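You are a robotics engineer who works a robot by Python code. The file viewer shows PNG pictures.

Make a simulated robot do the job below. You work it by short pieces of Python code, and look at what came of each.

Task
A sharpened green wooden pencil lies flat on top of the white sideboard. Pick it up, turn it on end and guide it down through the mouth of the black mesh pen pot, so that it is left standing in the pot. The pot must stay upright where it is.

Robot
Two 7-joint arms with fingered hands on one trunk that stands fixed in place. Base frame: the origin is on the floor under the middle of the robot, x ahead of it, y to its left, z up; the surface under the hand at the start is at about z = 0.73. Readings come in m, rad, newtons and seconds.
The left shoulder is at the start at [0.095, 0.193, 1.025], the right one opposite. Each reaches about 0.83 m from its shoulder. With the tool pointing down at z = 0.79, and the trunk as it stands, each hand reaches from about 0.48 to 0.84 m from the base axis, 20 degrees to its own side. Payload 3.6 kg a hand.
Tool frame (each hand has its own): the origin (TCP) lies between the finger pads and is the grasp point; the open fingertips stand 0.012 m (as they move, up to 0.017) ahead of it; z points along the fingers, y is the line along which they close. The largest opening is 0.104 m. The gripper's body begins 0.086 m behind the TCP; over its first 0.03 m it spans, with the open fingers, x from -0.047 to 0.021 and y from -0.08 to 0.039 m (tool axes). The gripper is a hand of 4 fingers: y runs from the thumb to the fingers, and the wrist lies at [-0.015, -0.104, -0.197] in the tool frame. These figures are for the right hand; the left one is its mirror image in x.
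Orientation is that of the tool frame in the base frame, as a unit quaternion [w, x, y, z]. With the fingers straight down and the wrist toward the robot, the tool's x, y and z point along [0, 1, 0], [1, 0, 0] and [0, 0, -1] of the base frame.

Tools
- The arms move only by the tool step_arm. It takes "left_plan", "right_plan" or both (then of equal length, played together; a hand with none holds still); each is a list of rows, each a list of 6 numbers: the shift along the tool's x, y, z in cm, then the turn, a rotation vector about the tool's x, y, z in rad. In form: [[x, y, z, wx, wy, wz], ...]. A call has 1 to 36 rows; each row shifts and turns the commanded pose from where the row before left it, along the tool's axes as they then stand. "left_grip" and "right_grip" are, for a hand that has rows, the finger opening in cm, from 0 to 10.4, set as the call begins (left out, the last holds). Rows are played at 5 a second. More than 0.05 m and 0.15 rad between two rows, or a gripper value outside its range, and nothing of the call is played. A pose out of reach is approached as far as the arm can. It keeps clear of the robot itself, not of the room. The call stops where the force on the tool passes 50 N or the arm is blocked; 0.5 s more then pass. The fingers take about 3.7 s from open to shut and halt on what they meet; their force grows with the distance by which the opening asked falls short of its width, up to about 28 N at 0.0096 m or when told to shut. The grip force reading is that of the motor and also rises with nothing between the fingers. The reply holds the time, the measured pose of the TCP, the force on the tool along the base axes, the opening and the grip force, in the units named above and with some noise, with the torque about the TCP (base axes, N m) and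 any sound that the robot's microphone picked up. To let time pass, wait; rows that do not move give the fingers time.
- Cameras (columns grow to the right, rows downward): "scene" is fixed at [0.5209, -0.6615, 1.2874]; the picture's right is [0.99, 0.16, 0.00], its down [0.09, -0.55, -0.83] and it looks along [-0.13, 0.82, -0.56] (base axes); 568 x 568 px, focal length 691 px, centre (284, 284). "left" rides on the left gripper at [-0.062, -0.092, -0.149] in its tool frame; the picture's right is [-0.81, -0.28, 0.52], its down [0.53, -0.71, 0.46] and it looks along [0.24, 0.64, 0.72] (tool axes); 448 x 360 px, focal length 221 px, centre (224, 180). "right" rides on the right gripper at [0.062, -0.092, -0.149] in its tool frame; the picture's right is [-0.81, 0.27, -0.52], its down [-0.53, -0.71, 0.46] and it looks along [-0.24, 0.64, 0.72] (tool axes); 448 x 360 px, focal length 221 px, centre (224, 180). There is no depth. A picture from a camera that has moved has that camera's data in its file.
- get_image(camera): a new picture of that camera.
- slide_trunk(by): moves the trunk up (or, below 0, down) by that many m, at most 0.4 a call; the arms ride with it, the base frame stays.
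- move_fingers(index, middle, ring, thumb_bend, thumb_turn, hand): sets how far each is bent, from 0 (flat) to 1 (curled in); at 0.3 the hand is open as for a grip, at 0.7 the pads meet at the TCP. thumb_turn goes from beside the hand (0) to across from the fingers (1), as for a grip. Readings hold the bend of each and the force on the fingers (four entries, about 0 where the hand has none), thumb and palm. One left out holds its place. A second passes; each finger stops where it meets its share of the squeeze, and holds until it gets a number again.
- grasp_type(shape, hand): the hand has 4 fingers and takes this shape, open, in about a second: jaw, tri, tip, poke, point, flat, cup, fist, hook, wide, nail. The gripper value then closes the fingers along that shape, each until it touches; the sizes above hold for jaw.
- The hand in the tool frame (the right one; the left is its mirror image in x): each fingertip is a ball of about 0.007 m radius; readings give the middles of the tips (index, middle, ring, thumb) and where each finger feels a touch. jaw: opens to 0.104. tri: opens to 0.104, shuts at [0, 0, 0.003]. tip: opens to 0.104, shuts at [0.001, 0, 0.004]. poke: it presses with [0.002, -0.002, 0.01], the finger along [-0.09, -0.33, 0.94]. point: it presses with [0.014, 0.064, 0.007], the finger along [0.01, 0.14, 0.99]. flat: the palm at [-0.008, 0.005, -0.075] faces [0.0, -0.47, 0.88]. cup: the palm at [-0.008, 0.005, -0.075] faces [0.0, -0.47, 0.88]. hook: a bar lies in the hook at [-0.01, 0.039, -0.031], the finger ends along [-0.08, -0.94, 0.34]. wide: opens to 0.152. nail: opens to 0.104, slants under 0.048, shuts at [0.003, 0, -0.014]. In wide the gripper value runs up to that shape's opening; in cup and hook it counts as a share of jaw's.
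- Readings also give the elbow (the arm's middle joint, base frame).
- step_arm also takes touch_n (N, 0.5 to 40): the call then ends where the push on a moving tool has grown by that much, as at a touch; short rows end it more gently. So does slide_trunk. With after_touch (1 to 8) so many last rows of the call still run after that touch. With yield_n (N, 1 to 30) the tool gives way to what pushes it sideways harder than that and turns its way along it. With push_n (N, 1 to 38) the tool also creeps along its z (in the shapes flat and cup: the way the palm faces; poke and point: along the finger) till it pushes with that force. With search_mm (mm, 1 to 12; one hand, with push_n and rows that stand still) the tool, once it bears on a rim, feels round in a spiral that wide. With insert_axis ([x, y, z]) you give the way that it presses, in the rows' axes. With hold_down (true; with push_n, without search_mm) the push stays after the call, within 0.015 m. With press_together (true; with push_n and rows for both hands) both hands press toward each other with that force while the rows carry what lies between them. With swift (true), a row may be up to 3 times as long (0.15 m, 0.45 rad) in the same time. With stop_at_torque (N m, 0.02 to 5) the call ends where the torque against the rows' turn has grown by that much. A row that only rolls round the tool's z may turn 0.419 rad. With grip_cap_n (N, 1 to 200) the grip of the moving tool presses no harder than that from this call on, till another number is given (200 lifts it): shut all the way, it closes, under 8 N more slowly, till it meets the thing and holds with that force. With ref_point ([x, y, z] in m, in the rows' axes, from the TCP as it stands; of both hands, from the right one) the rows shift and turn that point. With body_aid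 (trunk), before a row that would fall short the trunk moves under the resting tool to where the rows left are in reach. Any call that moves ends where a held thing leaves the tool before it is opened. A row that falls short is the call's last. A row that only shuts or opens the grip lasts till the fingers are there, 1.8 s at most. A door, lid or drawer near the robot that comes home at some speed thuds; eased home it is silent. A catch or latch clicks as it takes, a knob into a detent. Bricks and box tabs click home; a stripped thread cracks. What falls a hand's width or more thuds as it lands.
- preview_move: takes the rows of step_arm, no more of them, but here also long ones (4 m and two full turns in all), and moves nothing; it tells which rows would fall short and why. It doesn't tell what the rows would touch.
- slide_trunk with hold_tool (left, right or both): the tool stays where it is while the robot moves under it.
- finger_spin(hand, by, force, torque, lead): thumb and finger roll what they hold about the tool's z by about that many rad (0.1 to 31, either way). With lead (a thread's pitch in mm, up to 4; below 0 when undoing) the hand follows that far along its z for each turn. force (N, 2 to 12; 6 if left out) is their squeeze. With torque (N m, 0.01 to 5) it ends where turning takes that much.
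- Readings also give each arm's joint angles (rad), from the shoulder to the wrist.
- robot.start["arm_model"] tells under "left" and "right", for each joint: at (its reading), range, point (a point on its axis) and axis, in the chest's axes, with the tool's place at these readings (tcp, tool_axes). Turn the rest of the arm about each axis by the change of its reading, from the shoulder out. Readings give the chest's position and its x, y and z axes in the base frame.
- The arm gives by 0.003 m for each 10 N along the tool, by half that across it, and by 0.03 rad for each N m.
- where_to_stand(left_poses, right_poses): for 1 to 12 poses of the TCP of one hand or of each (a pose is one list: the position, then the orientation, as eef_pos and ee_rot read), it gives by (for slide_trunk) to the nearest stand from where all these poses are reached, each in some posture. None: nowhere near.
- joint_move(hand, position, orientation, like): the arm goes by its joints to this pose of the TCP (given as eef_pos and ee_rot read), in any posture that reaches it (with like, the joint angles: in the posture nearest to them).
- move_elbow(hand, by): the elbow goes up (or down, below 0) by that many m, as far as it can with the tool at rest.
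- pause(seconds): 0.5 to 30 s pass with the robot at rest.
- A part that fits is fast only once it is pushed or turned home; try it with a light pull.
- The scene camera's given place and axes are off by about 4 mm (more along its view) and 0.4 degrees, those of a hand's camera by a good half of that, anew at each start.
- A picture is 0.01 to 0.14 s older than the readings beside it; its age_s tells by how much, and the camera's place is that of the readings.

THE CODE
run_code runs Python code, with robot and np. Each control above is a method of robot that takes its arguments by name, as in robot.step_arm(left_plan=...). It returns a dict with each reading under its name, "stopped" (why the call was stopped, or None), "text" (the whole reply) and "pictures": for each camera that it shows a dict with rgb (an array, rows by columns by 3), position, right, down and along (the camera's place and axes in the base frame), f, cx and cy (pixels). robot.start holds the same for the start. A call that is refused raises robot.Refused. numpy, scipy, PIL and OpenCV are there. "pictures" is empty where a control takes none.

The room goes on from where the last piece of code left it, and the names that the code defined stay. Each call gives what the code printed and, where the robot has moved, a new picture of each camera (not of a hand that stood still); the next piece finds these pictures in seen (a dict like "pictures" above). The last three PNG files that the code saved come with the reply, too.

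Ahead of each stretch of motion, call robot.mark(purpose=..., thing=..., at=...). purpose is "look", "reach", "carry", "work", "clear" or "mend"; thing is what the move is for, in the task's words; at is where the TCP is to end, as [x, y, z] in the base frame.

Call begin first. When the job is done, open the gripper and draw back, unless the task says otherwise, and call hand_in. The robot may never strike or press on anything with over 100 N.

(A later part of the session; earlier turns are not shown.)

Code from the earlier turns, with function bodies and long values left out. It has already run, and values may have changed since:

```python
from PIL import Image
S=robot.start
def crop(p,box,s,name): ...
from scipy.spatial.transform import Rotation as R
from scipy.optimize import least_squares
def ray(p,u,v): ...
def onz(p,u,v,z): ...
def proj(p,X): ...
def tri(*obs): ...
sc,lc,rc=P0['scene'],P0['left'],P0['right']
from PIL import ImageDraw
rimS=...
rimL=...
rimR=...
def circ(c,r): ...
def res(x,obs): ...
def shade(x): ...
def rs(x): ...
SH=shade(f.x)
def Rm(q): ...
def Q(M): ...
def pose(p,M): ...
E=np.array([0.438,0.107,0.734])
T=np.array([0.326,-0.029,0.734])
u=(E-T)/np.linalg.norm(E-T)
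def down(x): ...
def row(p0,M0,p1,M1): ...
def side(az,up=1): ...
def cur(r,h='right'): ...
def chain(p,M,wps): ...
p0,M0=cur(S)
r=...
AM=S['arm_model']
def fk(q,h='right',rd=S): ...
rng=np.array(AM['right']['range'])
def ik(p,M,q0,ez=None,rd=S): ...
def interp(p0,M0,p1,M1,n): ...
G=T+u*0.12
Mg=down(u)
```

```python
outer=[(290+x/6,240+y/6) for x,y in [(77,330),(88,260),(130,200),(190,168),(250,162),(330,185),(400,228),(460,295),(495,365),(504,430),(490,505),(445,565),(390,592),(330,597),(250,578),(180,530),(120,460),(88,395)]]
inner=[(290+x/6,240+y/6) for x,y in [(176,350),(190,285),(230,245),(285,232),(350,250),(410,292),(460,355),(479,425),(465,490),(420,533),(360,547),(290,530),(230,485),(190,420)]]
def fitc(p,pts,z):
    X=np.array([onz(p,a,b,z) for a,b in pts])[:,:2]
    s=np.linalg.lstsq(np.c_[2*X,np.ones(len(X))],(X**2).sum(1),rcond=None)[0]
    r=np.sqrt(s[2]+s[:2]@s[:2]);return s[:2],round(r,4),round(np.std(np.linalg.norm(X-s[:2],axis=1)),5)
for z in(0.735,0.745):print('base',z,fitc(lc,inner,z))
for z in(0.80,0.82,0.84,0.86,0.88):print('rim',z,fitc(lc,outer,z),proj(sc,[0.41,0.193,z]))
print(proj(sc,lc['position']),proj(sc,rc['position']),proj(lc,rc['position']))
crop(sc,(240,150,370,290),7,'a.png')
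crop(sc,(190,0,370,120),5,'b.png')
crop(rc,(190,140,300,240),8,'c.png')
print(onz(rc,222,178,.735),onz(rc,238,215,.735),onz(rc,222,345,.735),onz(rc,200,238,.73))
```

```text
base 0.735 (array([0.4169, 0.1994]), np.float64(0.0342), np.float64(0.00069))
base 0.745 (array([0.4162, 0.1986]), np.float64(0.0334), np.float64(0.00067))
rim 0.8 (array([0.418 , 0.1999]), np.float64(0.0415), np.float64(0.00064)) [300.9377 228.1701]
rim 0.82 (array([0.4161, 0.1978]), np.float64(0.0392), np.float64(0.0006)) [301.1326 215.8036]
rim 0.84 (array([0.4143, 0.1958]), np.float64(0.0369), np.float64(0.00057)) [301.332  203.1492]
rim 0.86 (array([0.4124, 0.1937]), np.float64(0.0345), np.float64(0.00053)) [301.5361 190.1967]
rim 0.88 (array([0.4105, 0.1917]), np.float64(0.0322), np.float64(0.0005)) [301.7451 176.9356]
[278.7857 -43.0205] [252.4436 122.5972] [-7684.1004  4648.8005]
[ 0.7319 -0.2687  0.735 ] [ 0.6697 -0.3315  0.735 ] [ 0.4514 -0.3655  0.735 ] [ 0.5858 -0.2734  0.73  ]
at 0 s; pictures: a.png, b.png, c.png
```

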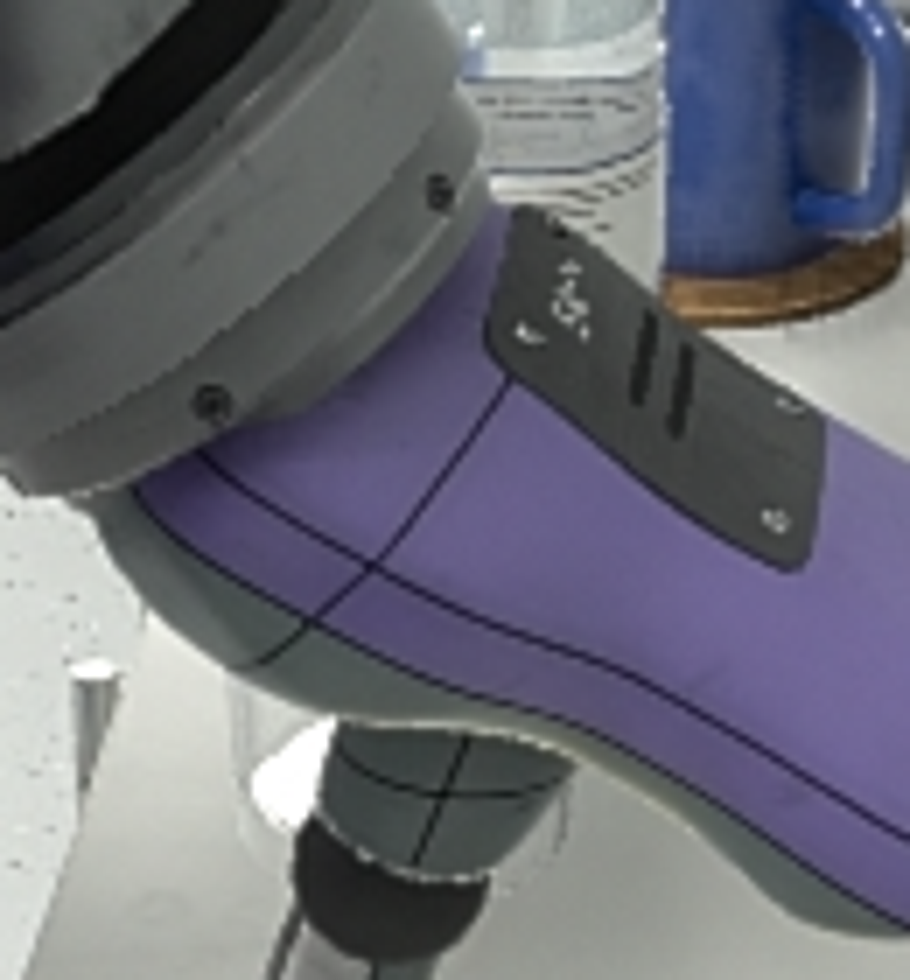

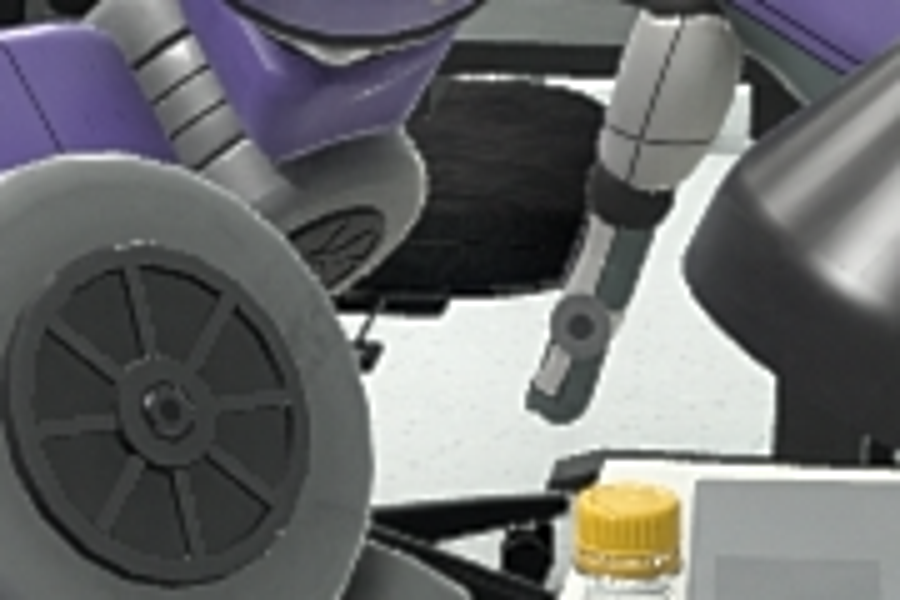

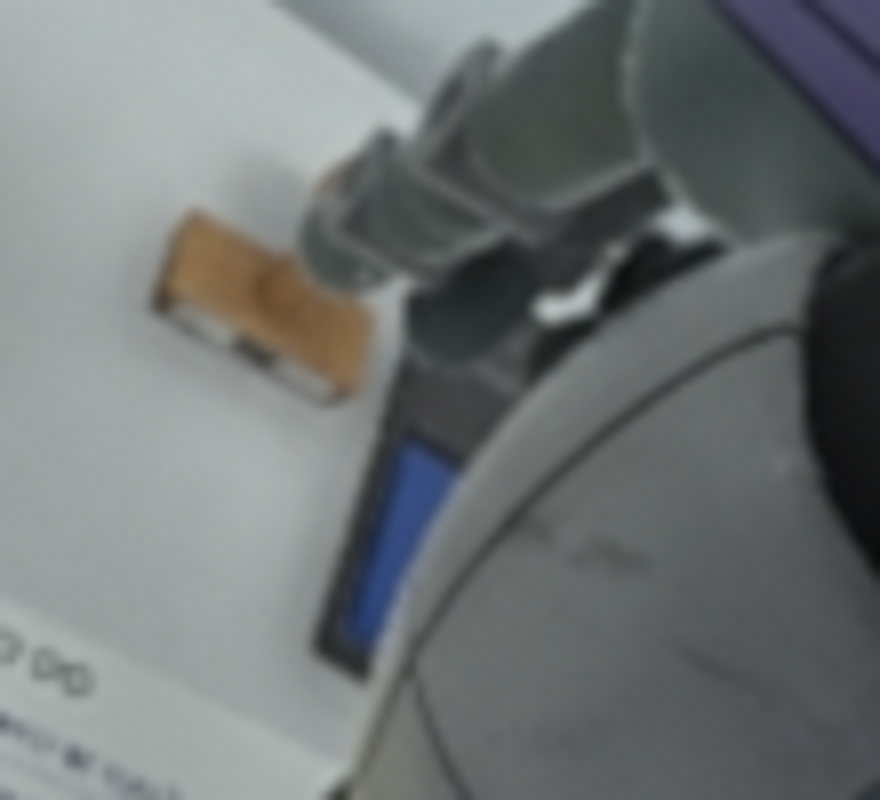

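```python
def segd(a,b,X):
    t=np.clip((X-a)@(b-a)/((b-a)@(b-a)),0,1);return np.linalg.norm(X-a-np.outer(t,b-a),axis=1).min()
G=T+u*0.12;Mg=down(u);PRE=G+[0,0,0.045]
for ez in(None,1.05,1.1):
    q=np.array(S['right_joint angles']);o=[]
    for pp,MM in interp(p0,M0,PRE,Mg,10):
        q,e=ik(pp,MM,q,ez);pts=fk(q)[2];o.append(round(min(segd(pts[3],pts[4],SH),segd(pts[4],pts[5],SH),segd(pts[5],pp,SH)),3))
    print(ez,np.array(o))
robot.mark(purpose='reach',thing='green pencil',at=[float(G[0]),float(G[1]),0.73])
r=robot.grasp_type(shape='nail',hand='right');print(r['text'])
```

```text
None [0.222 0.198 0.177 0.16  0.148 0.142 0.143 0.143 0.138 0.134]
1.05 [0.222 0.198 0.177 0.16  0.148 0.142 0.143 0.14  0.133 0.123]
1.1 [0.222 0.198 0.177 0.16  0.148 0.142 0.141 0.135 0.124 0.112]
time_s: 0.9
left_eef_pos: [0.4753, 0.225, 1.008]
left_ee_rot: [-0.001, 0.707, 0.707, -0.001]
left_contact_force: [0.1, -0.2, 0.0]
left_wrist_torque: [-0.02, -0.01, 0.01]
left_opening: 0.1036
left_grasp_force: 0.1
left_shape: jaw
left_bend: [0.3, 0.3, 0.3, 0.3, 0.97]
left_finger forces: [0.1, 0.0, 0.1, 0.1, 0.0, 0.1]
left_fingertips: [[-0.0059, 0.0583, 0.0021], [0.0111, 0.0586, 0.0045], [0.0284, 0.0596, -0.0006], [0.0004, -0.0595, 0.0026]]
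left_joint angles: [2.026, 0.97, -0.642, 2.169, 1.304, -1.962, 0.937]
left_elbow: [0.2861, 0.4406, 1.0154]
right_eef_pos: [0.5069, -0.2186, 0.9408]
right_ee_rot: [0.0, 0.707, 0.707, -0.001]
right_contact_force: [-0.6, 0.3, -0.1]
right_wrist_torque: [0.01, -0.02, -0.01]
right_opening: 0.1033
right_grasp_force: 0.0
right_shape: nail
right_bend: [0.31, 0.9, 0.92, 0.3, 0.97]
right_finger forces: [0.0, 0.1, 0.1, 0.1, 0.0, 0.0]
right_fingertips: [[0.0009, 0.0578, 0.0029], [-0.0093, -0.0041, -0.042], [-0.0246, -0.0068, -0.0496], [-0.0003, -0.0591, 0.0029]]
right_joint angles: [1.789, 0.944, -0.632, 2.182, -2.042, 1.847, -2.251]
right_elbow: [0.2855, -0.4352, 0.9676]
trunk travel left (down, up): [-0.253, 0.283]
chest position: [0.0796, 0.0009, 1.037]
chest axes: [[0.8028, 0.0, -0.5962], [0.0, 1.0, 0.0], [0.5962, 0.0, 0.8028]]
at 1 s; pictures: scene
```

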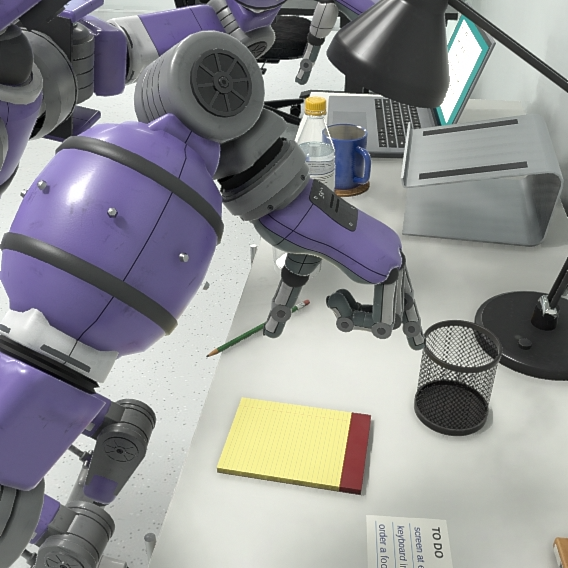

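```python
def ease(n):
    t=np.arange(1,n+1)/n;return 0.5-0.5*np.cos(np.pi*t)
def line(p,M,p1,M1,n):
    rv=R.from_matrix(M.T@M1).as_rotvec()
    return [(p+(np.array(p1)-p)*s,M@R.from_rotvec(rv*s).as_matrix()) for s in ease(n)]
def show(r):
    print('stopped',r['stopped'])
    print('\n'.join(l for l in r['text'].split('\n') if not l.startswith('left_') or l.startswith('left_eef')))
p,M=cur(r)
rows=chain(p,M,line(p,M,PRE,Mg,18))
pv=robot.preview_move(right_plan=rows);print(pv['text'])
if pv['text'].startswith('every row'):
    r=robot.step_arm(right_plan=rows,right_grip=1.8);show(r)
```

```text
every row is in reach
right fingertips at the last pose, as now bent (base frame): [[0.448, 0.028, 0.776], [0.394, 0.06, 0.821], [0.381, 0.049, 0.829], [0.357, 0.102, 0.777]]
stopped None
time_s: 5.0
left_eef_pos: [0.4754, 0.2248, 1.008]
right_eef_pos: [0.4031, 0.0627, 0.7781]
right_ee_rot: [-0.001, 0.905, 0.426, 0.001]
right_contact_force: [-0.6, 0.3, -0.6]
right_wrist_torque: [0.02, -0.01, 0.0]
right_opening: 0.0175
right_grasp_force: 0.1
right_shape: nail
right_bend: [0.72, 0.93, 0.95, 0.5, 1.0]
right_finger forces: [0.0, 0.0, 0.1, 0.1, 0.1, 0.0]
right_fingertips: [[0.0029, 0.0148, -0.0139], [-0.0093, -0.0037, -0.0472], [-0.0245, -0.0069, -0.0546], [0.0022, -0.0171, -0.015]]
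right_joint angles: [2.285, -0.052, -1.785, 1.967, -1.866, 1.927, -0.456]
right_elbow: [0.4062, -0.1478, 1.0416]
right joints allow a turn about the tool's z of: [3.84, -2.094]
trunk travel left (down, up): [-0.253, 0.283]
chest position: [0.0791, 0.0002, 1.0368]
chest axes: [[0.8024, 0.0, -0.5968], [0.0, 1.0, 0.0], [0.5968, 0.0, 0.8024]]
at 5 s; pictures: scene, right
```

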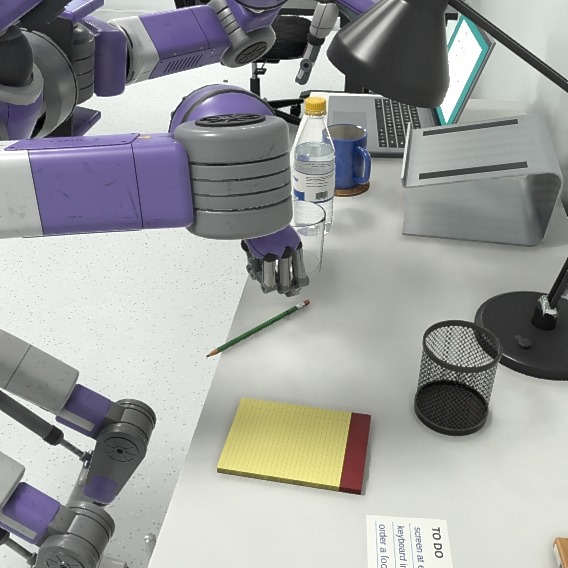

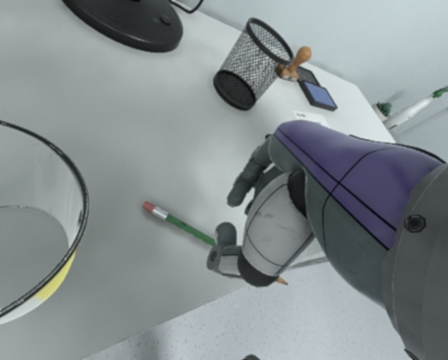

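```python
P1=dict(seen);r1=r
P1['left']=robot.get_image(camera='left')['pictures']['left']
crop(P1['right'],(130,170,300,300),6,'a.png')
crop(P1['scene'],(190,230,350,390),6,'b.png')
crop(P1['left'],(224,150,448,360),4,'c.png')
```

```text
at 5 s; pictures: a.png, b.png, c.png
```

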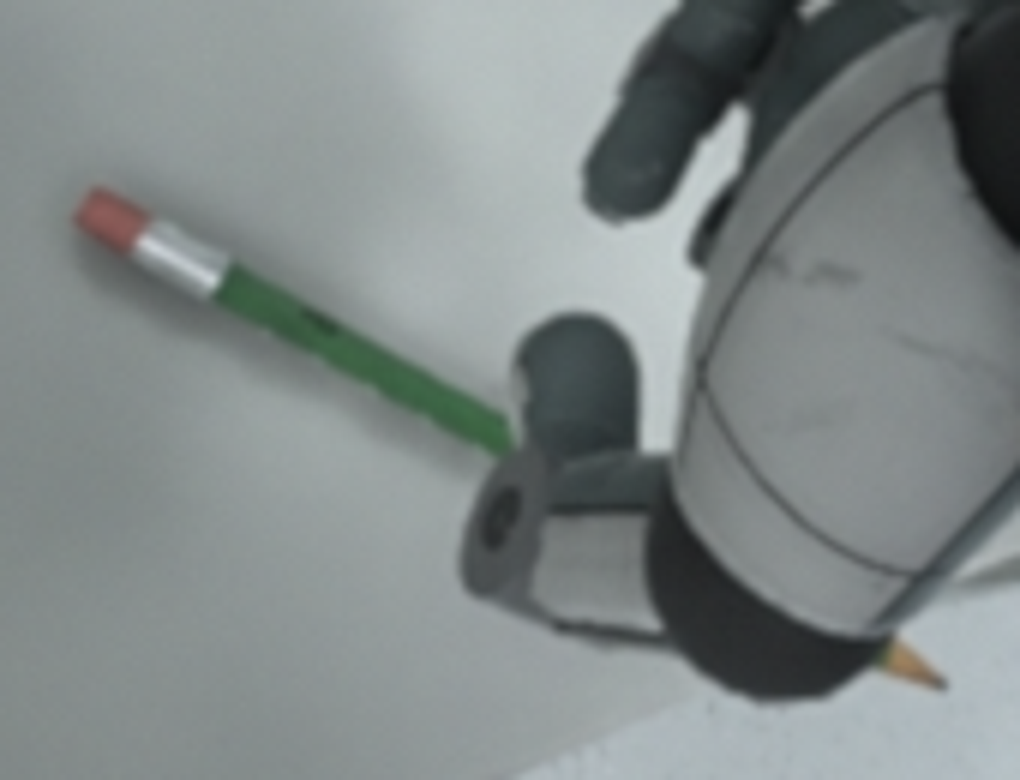

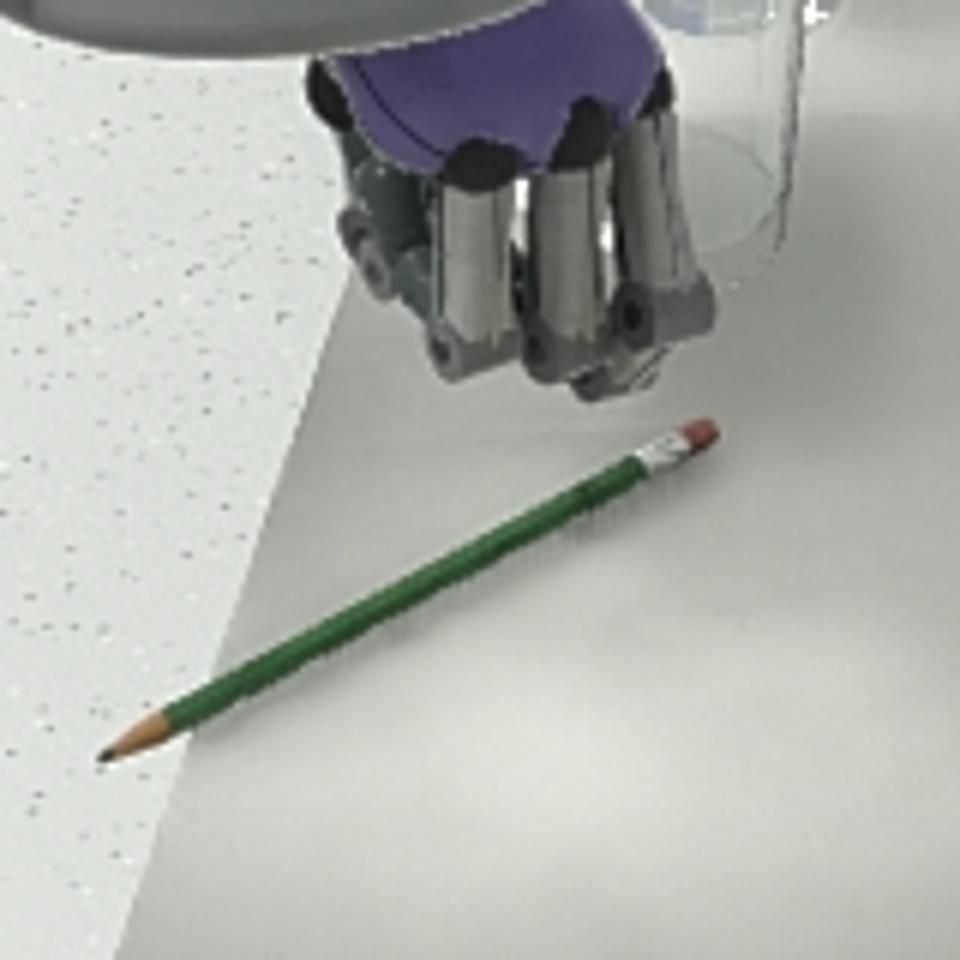

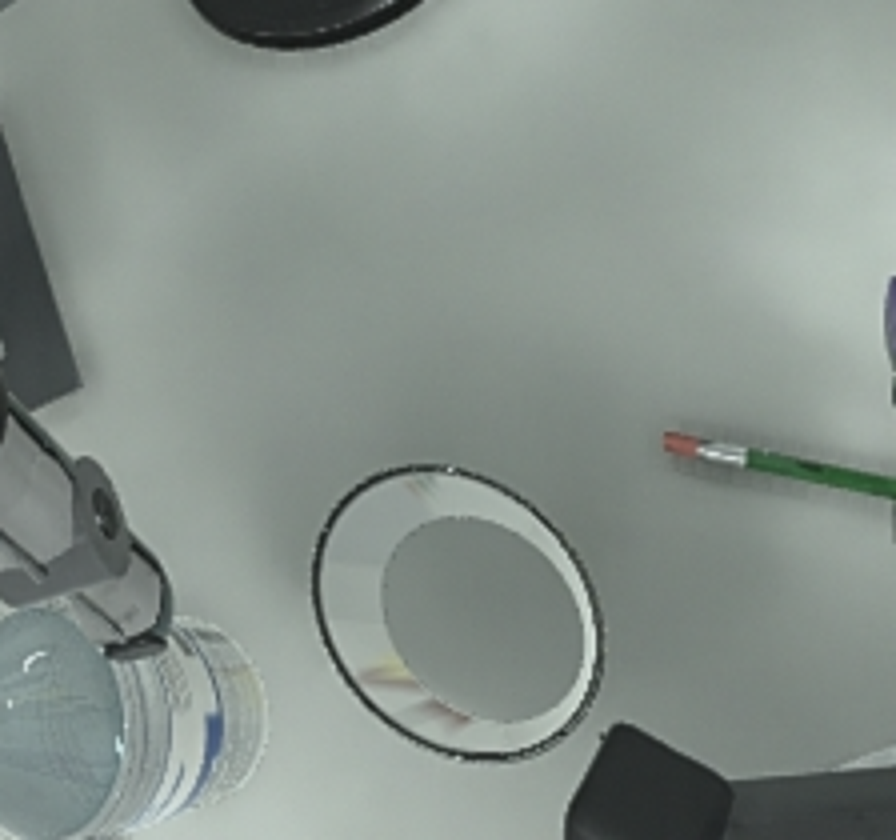

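```python
rc1=P1['right']
def adj(p,d):
    A=np.c_[p['right'],p['down'],p['along']];B=A@R.from_rotvec(d[3:]).as_matrix()
    q=dict(p);q['position']=np.array(p['position'])+A@d[:3];q['right'],q['down'],q['along']=B.T;return q
def tipw(r,i,h='right'):
    p,M=cur(r,h);return p+M@np.array(r[h+'_fingertips'][i])
obs={'E':[('s',sc,190+716/6,230+427/6),('l',lc,224+665/4,150+442/4),('r',rc1,130+84/6,170+205/6)],
'F':[('s',sc,190+640/6,230+464/6),('l',lc,224+746/4,150+458/4),('r',rc1,130+224/6,170+281/6)],
'T':[('s',sc,190+96/6,230+760/6),('r',rc1,130+950/6,170+687/6)],
'c1':[('s',sc,371.5,414.5),('r',rc,92,210.8)],'c2':[('s',sc,362,490),('r',rc,153.5,247)],
'btn':[('s',sc,390+810/6,290+313/6),('l',lc,327.5,121),('r',rc,60+215/8,70+128/8),('r',rc1,166,19)]}
known=[(tipw(r1,0),'r',rc1,130+628/6,170+176/6),(tipw(r1,3),'r',rc1,130+577/6,170+372/6),(tipw(S,3),'s',sc,190+498/6,230+598/6),(tipw(S,3,'left'),'s',sc,190+555/5,398/5)]
for X,c,p,a,b in known:print(c,proj(p,X)-[a,b])
names=list(obs)
def ba(x):
    D={'s':x[:6],'l':x[6:12],'r':x[12:18]};o=[]
    o+=list(D['s']/[.003,.003,.005,.005,.005,.005])+list(D['l']/[.0017,.0017,.003,.003,.003,.003])+list(D['r']/[.0017,.0017,.003,.003,.003,.003])
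    for i,n in enumerate(names):
        X=x[22+3*i:25+3*i]
        for c,p,a,b in obs[n]:o+=list((proj(adj(p,D[c]),X)-[a,b])/0.7)
    for X,c,p,a,b in known:o+=list((proj(adj(p,D[c]),X)-[a,b])/1.5)
    for c,p,pts in(('s',sc,rimS),('l',lc,rimL),('r',rc,rimR)):
        pa=adj(p,D[c])
        for a,b in pts:o.append((np.linalg.norm(onz(pa,a,b,x[20])[:2]-x[18:20])-x[21])/0.003)
    o.append((x[24]-x[30])/0.0005);o.append((x[24]-x[27])/0.0005)
    return np.array(o)
x0=np.r_[np.zeros(18),0.622,-0.075,0.833,0.039,np.concatenate([tri(*[(p,a,b) for c,p,a,b in obs[n]])[0] for n in names])]
f=least_squares(ba,x0);x=f.x;C=np.sqrt(np.diag(np.linalg.inv(f.jac.T@f.jac)))
print(x[:18].reshape(3,6),'\npot',x[18:22],C[18:22],'\n',x[22:].reshape(-1,3),'\n',C[22:31],np.sqrt(np.mean(f.fun**2)))
D={'scene':x[:6],'left':x[6:12],'right':x[12:18]}
E2,T2=x[22:25],x[28:31];u2=E2-T2;L=np.linalg.norm(u2);u2[2]=0;u2/=np.linalg.norm(u2);print(L,u2,u)
p,M=cur(r1);print(M.T@(E2-p),M.T@(T2-p))
for z in(0.732,0.735,0.738):print(z,M.T@(onz(rc1,130+84/6,170+205/6,z)-p),M.T@(onz(rc1,130+950/6,170+687/6,z)-p))
```

```text
r [-2.305   0.6289]
r [-3.1171  1.8117]
s [7.4039 0.2538]
s [ 9.9303 -1.4508]
[[ 0.0023  0.     -0.0014  0.0007  0.0065  0.0048]
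 [ 0.0008  0.0017  0.0023 -0.0014  0.0001  0.0028]
 [-0.0015  0.0004  0.0006 -0.      0.0012  0.0001]] 
pot [ 0.6246 -0.0739  0.8296  0.0396] [0.0013 0.0013 0.0014 0.0005] 
 [[ 0.442   0.109   0.7352]
 [ 0.4272  0.0908  0.7354]
 [ 0.3306 -0.0265  0.7351]
 [ 0.5367 -0.102   0.74  ]
 [ 0.5321 -0.2049  0.737 ]
 [ 0.7166  0.0333  0.7565]] 
 [0.0008 0.001  0.0012 0.0008 0.001  0.0013 0.001  0.0014 0.0012] 0.48461113599176414
0.17544440626646715 [0.6353 0.7722 0.    ] [0.6357 0.7719 0.    ]
[0.0604 0.0005 0.043 ] [-0.1151  0.001   0.0427]
0.732 [0.0597 0.0029 0.0463] [-0.1191  0.0033  0.0458]
0.735 [0.0597 0.0014 0.0433] [-0.1163  0.0019  0.0428]
0.738 [ 0.0597 -0.      0.0403] [-0.1136  0.0004  0.0398]
at 5 s; pictures: none, as the robot has not moved
```

```python
p,M=cur(r1)
mid=(np.array(r1['right_fingertips'][0])+np.array(r1['right_fingertips'][3]))/2
Gp=T2+u2*0.121-Mg@[mid[0],mid[1],0];Gp[2]=0.730
rows=chain(p,M,line(p,M,Gp,M,6))
r=robot.step_arm(right_plan=rows);print(r['stopped'],r['right_eef_pos'],r['right_contact_force'],r['right_finger forces'])
if r['stopped'] is None:
    r=robot.step_arm(right_plan=[[0]*6]*3,push_n=3);show(r)
crop(r['pictures']['right'],(120,130,300,280),5,'a.png')
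```

```text
None [0.4053, 0.0664, 0.7297] [-0.6, -0.3, 0.1] [0.1, 0.0, 0.0, 0.0, 0.0, 0.1]
stopped None
time_s: 7.5
left_eef_pos: [0.4753, 0.2248, 1.008]
right_eef_pos: [0.4053, 0.0647, 0.7261]
right_ee_rot: [0.0, 0.905, 0.426, 0.001]
right_contact_force: [0.1, 0.2, 0.6]
right_mean force: [-0.03, 0.09, -0.21]
right_wrist_torque: [0.01, 0.02, 0.0]
right_opening: 0.0175
right_grasp_force: 0.2
right_shape: nail
right_bend: [0.72, 0.93, 0.95, 0.5, 1.0]
right_finger forces: [0.0, 0.0, 0.0, 0.0, 0.0, 0.1]
right_fingertips: [[0.0029, 0.0148, -0.0139], [-0.0093, -0.0037, -0.0472], [-0.0245, -0.0069, -0.0546], [0.0022, -0.0171, -0.015]]
right_joint angles: [2.054, -0.038, -1.78, 1.909, -2.098, 2.005, -0.52]
right_elbow: [0.3993, -0.1514, 0.9724]
right joints allow a turn about the tool's z of: [4.014, -2.269]
trunk travel left (down, up): [-0.253, 0.283]
chest position: [0.079, 0.0002, 1.0366]
chest axes: [[0.8024, 0.0, -0.5968], [0.0, 1.0, 0.0], [0.5968, 0.0, 0.8024]]
Traceback (most recent call last):
  File "code13", line 9, in <module>
    crop(r['pictures']['right'],(120,130,300,280),5,'a.png')
         ~~~~~~~~~~~~~^^^^^^^^^
KeyError: 'right'
at 7 s; pictures: scene, right
```

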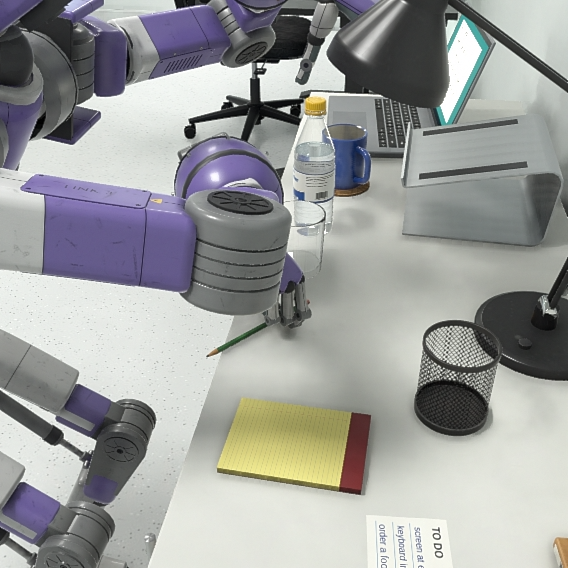

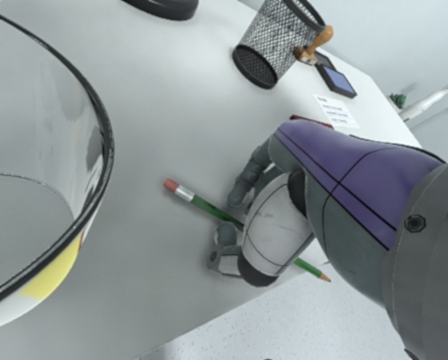

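```python
r=robot.step_arm(right_plan=[[0]*6]*5,push_n=3);show(r)
if r['stopped'] is None and r['right_contact_force'][2]>1.6 and r['right_finger forces'][0]+r['right_finger forces'][4]>1:
    r=robot.step_arm(right_plan=[[0]*6]*8,right_grip=0,grip_cap_n=5,push_n=3);show(r)
crop(robot.get_image(camera='right')['pictures']['right'],(150,140,340,300),5,'a.png')
```

```text
stopped None
time_s: 8.8
left_eef_pos: [0.4752, 0.2247, 1.0081]
right_eef_pos: [0.4052, 0.0659, 0.7228]
right_ee_rot: [0.001, 0.905, 0.426, 0.003]
right_contact_force: [-0.1, -1.5, 3.2]
right_mean force: [-0.11, 0.1, 0.58]
right_wrist_torque: [-0.03, -0.06, -0.02]
right_opening: 0.0178
right_grasp_force: 0.1
right_shape: nail
right_bend: [0.73, 0.93, 0.95, 0.5, 1.0]
right_finger forces: [3.4, 0.0, 0.0, 0.0, 0.1, 0.1]
right_fingertips: [[0.0035, 0.016, -0.0143], [-0.0093, -0.0037, -0.0472], [-0.0245, -0.0069, -0.0546], [0.0022, -0.0171, -0.015]]
right_touch: [[0.0059, 0.0149, -0.0078], -, -, -]
right_joint angles: [2.047, -0.038, -1.791, 1.902, -2.108, 1.998, -0.518]
right_elbow: [0.4022, -0.1523, 0.9677]
right joints allow a turn about the tool's z of: [4.014, -2.269]
trunk travel left (down, up): [-0.253, 0.283]
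chest position: [0.0788, 0.0001, 1.0367]
chest axes: [[0.8025, 0.0001, -0.5967], [0.0, 1.0, 0.0001], [0.5967, -0.0001, 0.8025]]
stopped None
time_s: 11.5
left_eef_pos: [0.4752, 0.2248, 1.0081]
right_eef_pos: [0.4048, 0.0659, 0.7228]
right_ee_rot: [0.0, 0.905, 0.426, 0.003]
right_contact_force: [0.5, 0.0, 2.6]
right_mean force: [0.35, -0.17, 2.53]
right_wrist_torque: [-0.04, -0.04, -0.03]
right_opening: 0.0039
right_grasp_force: 5.3
right_shape: nail
right_bend: [0.75, 0.99, 1.0, 0.5, 1.0]
right_finger forces: [6.5, 0.0, 0.0, 0.1, 3.5, 0.1]
right_fingertips: [[0.0043, 0.0064, -0.0142], [-0.0091, -0.0035, -0.0569], [-0.0253, -0.0056, -0.0634], [0.0028, -0.0102, -0.016]]
right_touch: [[0.0043, 0.0056, -0.009], -, -, [0.0034, -0.0044, -0.0121]]
right_joint angles: [2.047, -0.038, -1.792, 1.904, -2.108, 1.998, -0.517]
right_elbow: [0.4022, -0.1523, 0.9677]
right joints allow a turn about the tool's z of: [4.014, -2.269]
trunk travel left (down, up): [-0.253, 0.283]
chest position: [0.0789, 0.0002, 1.0366]
chest axes: [[0.8024, 0.0, -0.5967], [0.0, 1.0, 0.0], [0.5967, 0.0, 0.8024]]
at 12 s; pictures: scene, right, a.png
```

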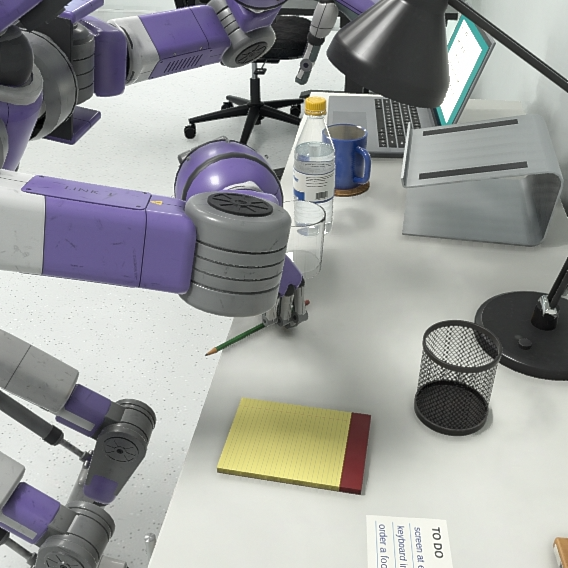

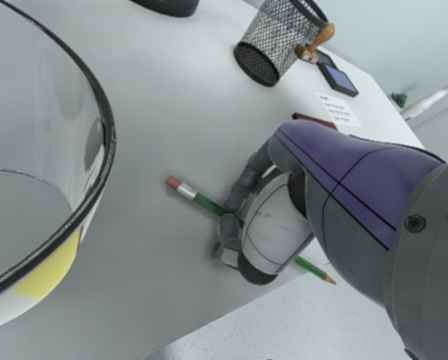

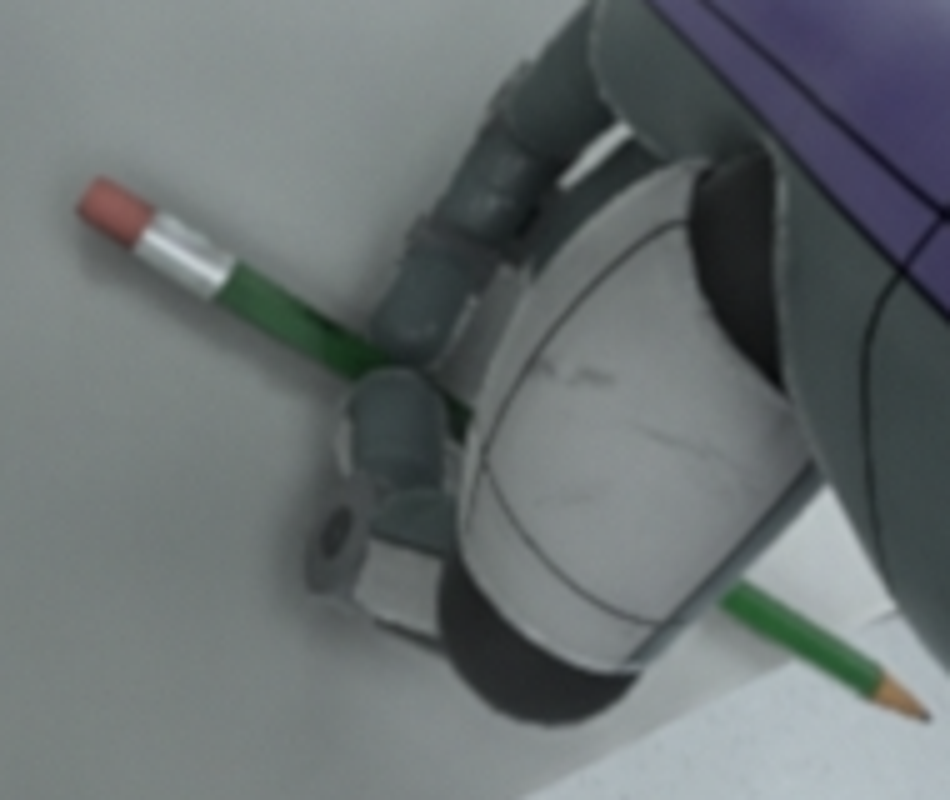

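```python
rg=r
robot.mark(purpose='carry',thing='green pencil',at=[0.6246,-0.068,0.855])
r=robot.step_arm(right_plan=[[0,0,-0.8,0,0,0]]*7);show(r)
crop(robot.get_image(camera='right')['pictures']['right'],(150,140,340,300),5,'a.png')
crop(robot.get_image(camera='scene')['pictures']['scene'],(180,220,340,380),5,'b.png')
```

```text
stopped None
time_s: 13.4
left_eef_pos: [0.4753, 0.2248, 1.0081]
right_eef_pos: [0.405, 0.0648, 0.7764]
right_ee_rot: [0.0, 0.905, 0.426, 0.002]
right_contact_force: [-0.2, -0.5, 0.6]
right_wrist_torque: [-0.04, 0.04, -0.02]
right_opening: 0.0039
right_grasp_force: 4.6
right_shape: nail
right_bend: [0.75, 0.99, 1.0, 0.5, 1.0]
right_finger forces: [3.0, 0.0, 0.1, 0.0, 2.7, 0.0]
right_fingertips: [[0.0041, 0.008, -0.0148], [-0.0091, -0.0035, -0.0569], [-0.0253, -0.0056, -0.0634], [0.0028, -0.0102, -0.016]]
right_touch: [[0.0014, 0.0018, -0.0114], -, -, [0.0024, -0.0035, -0.0124]]
right_joint angles: [2.201, -0.042, -1.723, 1.951, -1.937, 2.012, -0.499]
right_elbow: [0.4065, -0.1508, 1.0142]
right joints allow a turn about the tool's z of: [4.014, -2.094]
trunk travel left (down, up): [-0.252, 0.284]
chest position: [0.08, -0.0008, 1.0349]
chest axes: [[0.8016, 0.0, -0.5978], [0.0, 1.0, 0.0], [0.5978, 0.0, 0.8016]]
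at 13 s; pictures: scene, right, a.png, b.png
```

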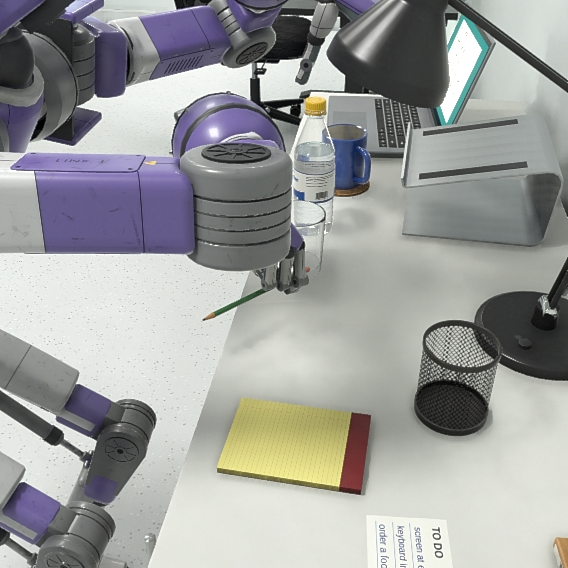

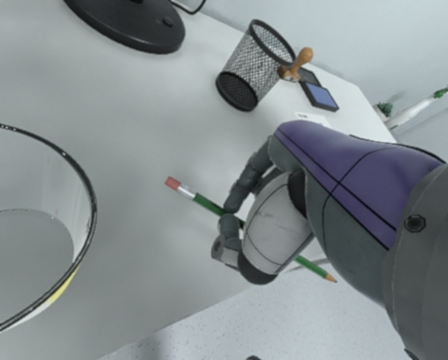

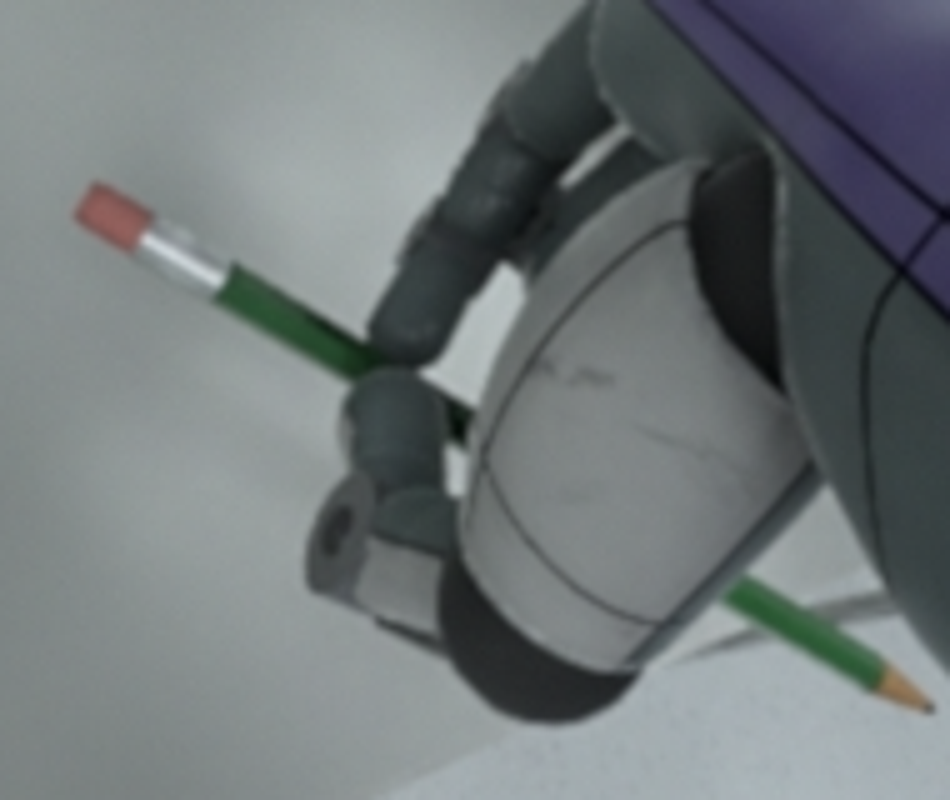

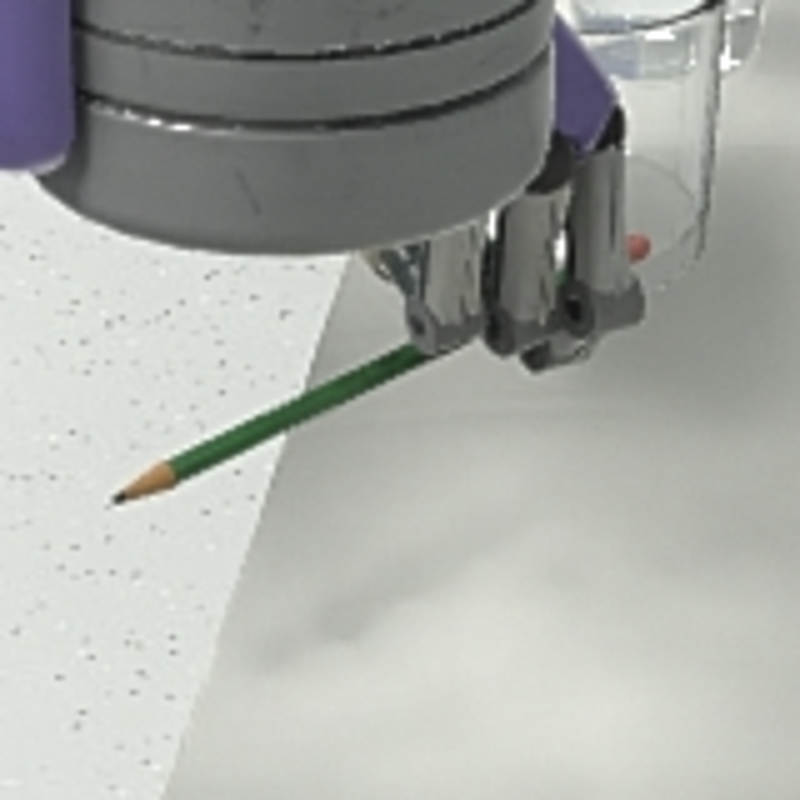

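```python
r2=r;P2=dict(seen);p,M=cur(r2)
sa=adj(sc,D['scene']);ra=adj(P2['right'],D['right'])
Tw,e=tri((sa,180+110/5,220+503/5),(ra,150+937/5,140+711/5));Tt=M.T@(Tw-p);print('tip',Tt,e)
Ew,e=tri((sa,180+646/5,220+244/5),(ra,150+86/5,140+198/5));Et=M.T@(Ew-p);print('eraser',Et,e)
def onx(cam,p,M,a,b,xv):
    o,d=ray(cam,a,b);o=M.T@(o-p);d=M.T@d;return o+d*(xv-o[0])/d[0]
for nm,(a,b),xs in(('ringPIP',(421,325),(-0.036,-0.04)),('midPIP',(497,325),(-0.018,-0.021)),('idxPIP',(573,308),(0.0,0.003)),('idxDIP',(535,358),(-0.002,0.0))):
    print(nm,[onx(sa,p,M,180+a/5,220+b/5,xv) for xv in xs])
for nm,(a,b),xs in(('ringPIP0',(383,330),(-0.036,-0.04)),('ringDIP0',(345,324),(-0.033,-0.036))):
    print(nm,[onx(sa,p0,M0,a,b,xv) for xv in xs])
pa,Ma=cur(r1)
for nm,(a,b),xs in(('ringPIP1',(441,352),(-0.036,-0.04)),('thumbIP',(373,270),(-0.005,-0.008))):
    print(nm,[onx(sa,pa,Ma,190+a/6,230+b/6,xv) for xv in xs])
POT=x[18:21].copy()
crop(P2['right'],(200,5,350,125),7,'a.png')
im=Image.open('a.png');d=ImageDraw.Draw(im)
for z,c in((POT[2],'red'),(0.735,'yellow')):
    d.line([tuple(v) for v in (proj(ra,circ([POT[0],POT[1],z],0.0396))-[200,5])*7],fill=c)
im.save('a.png')
```

```text
tip [-0.1179 -0.0012 -0.0135] [array([0.4, 0.1]), array([0.4, 0.5])]
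eraser [ 0.0586 -0.0007 -0.0111] [array([ 0.4, -0.2]), array([0.3, 0.7])]
ringPIP [array([-0.036 ,  0.0174, -0.037 ]), array([-0.04  ,  0.0222, -0.0413])]
midPIP [array([-0.018 ,  0.0251, -0.0327]), array([-0.021 ,  0.0285, -0.0358])]
idxPIP [array([ 0.    ,  0.0333, -0.0337]), array([ 0.003 ,  0.03  , -0.0307])]
idxDIP [array([-0.002 ,  0.0214, -0.0134]), array([ 0.    ,  0.0191, -0.0113])]
ringPIP0 [array([-0.036 ,  0.0287, -0.0351]), array([-0.04  ,  0.0285, -0.0381])]
ringDIP0 [array([-0.033 ,  0.0005, -0.0351]), array([-0.036 ,  0.0006, -0.0374])]
ringPIP1 [array([-0.036 ,  0.0193, -0.0321]), array([-0.04  ,  0.0241, -0.0364])]
thumbIP [array([-0.005 , -0.0407, -0.0089]), array([-0.008 , -0.037 , -0.0121])]
at 13 s; pictures: a.png
```

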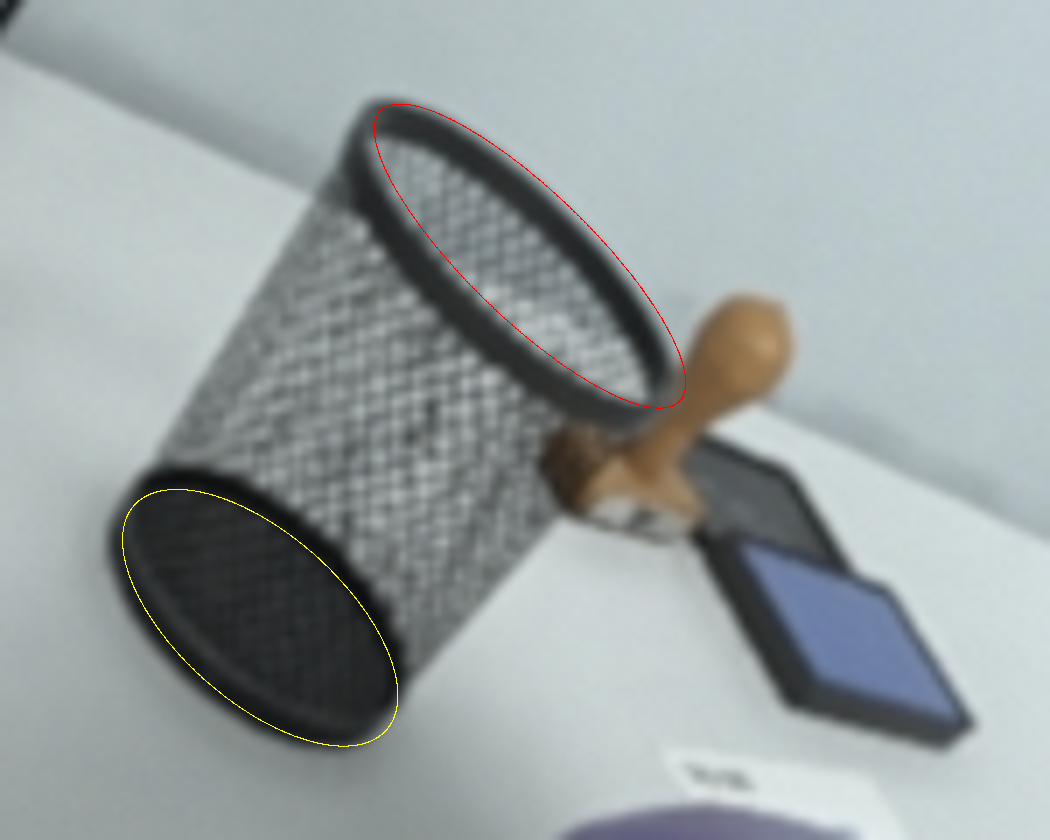

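```python
POT=np.array([0.6240,-0.0738,0.830])
p,M=cur(r2)
Ms=side(np.radians(88))
tip_above=np.array([POT[0]+0.003,POT[1]-0.006,0.853])
A=tip_above-Ms@Tt
def bez(P,s): return (1-s)**3*P[0]+3*s*(1-s)**2*P[1]+3*s*s*(1-s)*P[2]+s**3*P[3]
B=[p,p+[0.015,-0.07,0.10],A+[-0.10,-0.025,0.02],A]
rv=R.from_matrix(M.T@Ms).as_rotvec();print(A,np.linalg.norm(rv))
wps=[(bez(B,s),M@R.from_rotvec(rv*s).as_matrix()) for s in ease(28)]
rows=chain(p,M,wps);print(np.abs(np.array(rows)[:,3:]).max(),np.linalg.norm(np.array(rows)[:,3:],axis=1).max())
print(robot.preview_move(right_plan=rows+chain(A,Ms,[(A+[0.009,-0.017,-0.12],Ms)]))['text'])
GL=circ([0.417,0.198,0.825],0.04);RIM=circ(POT,0.041)
q=np.array(r2['right_joint angles'])
for i,(pp,MM) in enumerate(wps):
    q,e=ik(pp,MM,q,1.03,rd=r2);pts=fk(q,'right',r2)[2];cam=pp+MM@[0.062,-0.092,-0.149];tp=pp+MM@Tt;er=pp+MM@Et
    if i%2:print(i,np.round(q,2),round(e,3),'elb',np.round(pts[3],2),'lamp fore/cam/pen %.3f %.3f %.3f'%(min(segd(pts[3],pts[4],SH),segd(pts[4],pts[5],SH)),segd(pts[6],cam,SH),segd(tp,er,SH)),'glass %.3f'%segd(pts[6],cam,GL),'rim %.3f'%segd(tp,er,RIM),'tip',np.round(tp,3))
```

```text
[ 0.6286 -0.0663  0.9709] 1.6720256598643162
0.08432083832331037 0.093603738518998
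every row is in reach
right fingertips at the last pose, as now bent (base frame): [[0.646, -0.097, 0.855], [0.634, -0.139, 0.842], [0.631, -0.146, 0.826], [0.628, -0.098, 0.854]]
1 [ 2.25 -0.03 -1.75  1.98 -1.91  1.96 -0.47] 0.0 elb [ 0.41 -0.16  1.03] lamp fore/cam/pen 0.132 0.190 0.278 glass 0.107 rim 0.218 tip [ 0.33  -0.029  0.791]
3 [ 2.25  0.04 -1.71  2.06 -1.95  1.96 -0.47] 0.0 elb [ 0.41 -0.18  1.03] lamp fore/cam/pen 0.138 0.175 0.264 glass 0.125 rim 0.210 tip [ 0.334 -0.038  0.796]
5 [ 2.24  0.15 -1.65  2.18 -2.01  1.95 -0.49] 0.0 elb [ 0.41 -0.21  1.03] lamp fore/cam/pen 0.149 0.152 0.241 glass 0.155 rim 0.197 tip [ 0.342 -0.053  0.803]
7 [ 2.24  0.31 -1.58  2.31 -2.09  1.9  -0.54] 0.0 elb [ 0.4  -0.26  1.03] lamp fore/cam/pen 0.162 0.126 0.208 glass 0.196 rim 0.182 tip [ 0.356 -0.072  0.813]
9 [ 2.23  0.51 -1.5   2.41 -2.16  1.77 -0.63] 0.0 elb [ 0.38 -0.32  1.03] lamp fore/cam/pen 0.173 0.105 0.169 glass 0.244 rim 0.166 tip [ 0.378 -0.091  0.824]
11 [ 2.22  0.74 -1.44  2.46 -2.21  1.55 -0.74] 0.0 elb [ 0.35 -0.38  1.03] lamp fore/cam/pen 0.191 0.105 0.126 glass 0.294 rim 0.151 tip [ 0.406 -0.107  0.835]
13 [ 2.23  0.95 -1.43  2.44 -2.22  1.23 -0.85] 0.0 elb [ 0.3  -0.43  1.03] lamp fore/cam/pen 0.215 0.125 0.090 glass 0.341 rim 0.134 tip [ 0.442 -0.119  0.846]
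15 [ 2.24  1.09 -1.47  2.35 -2.22  0.9  -0.94] 0.0 elb [ 0.27 -0.46  1.03] lamp fore/cam/pen 0.239 0.154 0.073 glass 0.378 rim 0.110 tip [ 0.48  -0.124  0.854]
17 [ 2.25  1.15 -1.56  2.23 -2.2   0.58 -1.01] 0.0 elb [ 0.25 -0.47  1.03] lamp fore/cam/pen 0.258 0.180 0.080 glass 0.401 rim 0.080 tip [ 0.519 -0.122  0.859]
19 [ 2.27  1.14 -1.65  2.09 -2.18  0.3  -1.04] 0.0 elb [ 0.25 -0.46  1.03] lamp fore/cam/pen 0.272 0.200 0.097 glass 0.413 rim 0.049 tip [ 0.555 -0.114  0.86 ]
21 [ 2.28  1.09 -1.74  1.96 -2.25  0.06 -0.96] 0.0 elb [ 0.27 -0.46  1.03] lamp fore/cam/pen 0.282 0.214 0.111 glass 0.418 rim 0.030 tip [ 0.586 -0.103  0.859]
23 [ 2.29  1.03 -1.82  1.84 -2.   -0.13 -1.19] 0.0 elb [ 0.28 -0.45  1.03] lamp fore/cam/pen 0.288 0.223 0.122 glass 0.419 rim 0.032 tip [ 0.608 -0.091  0.856]
25 [ 2.29  0.98 -1.87  1.77 -2.01 -0.24 -1.16] 0.0 elb [ 0.29 -0.44  1.03] lamp fore/cam/pen 0.292 0.228 0.128 glass 0.418 rim 0.040 tip [ 0.622 -0.083  0.854]
27 [ 2.29  0.96 -1.89  1.74 -2.   -0.28 -1.15] 0.0 elb [ 0.3  -0.43  1.03] lamp fore/cam/pen 0.293 0.230 0.131 glass 0.418 rim 0.041 tip [ 0.627 -0.08   0.853]
at 13 s; pictures: scene
```

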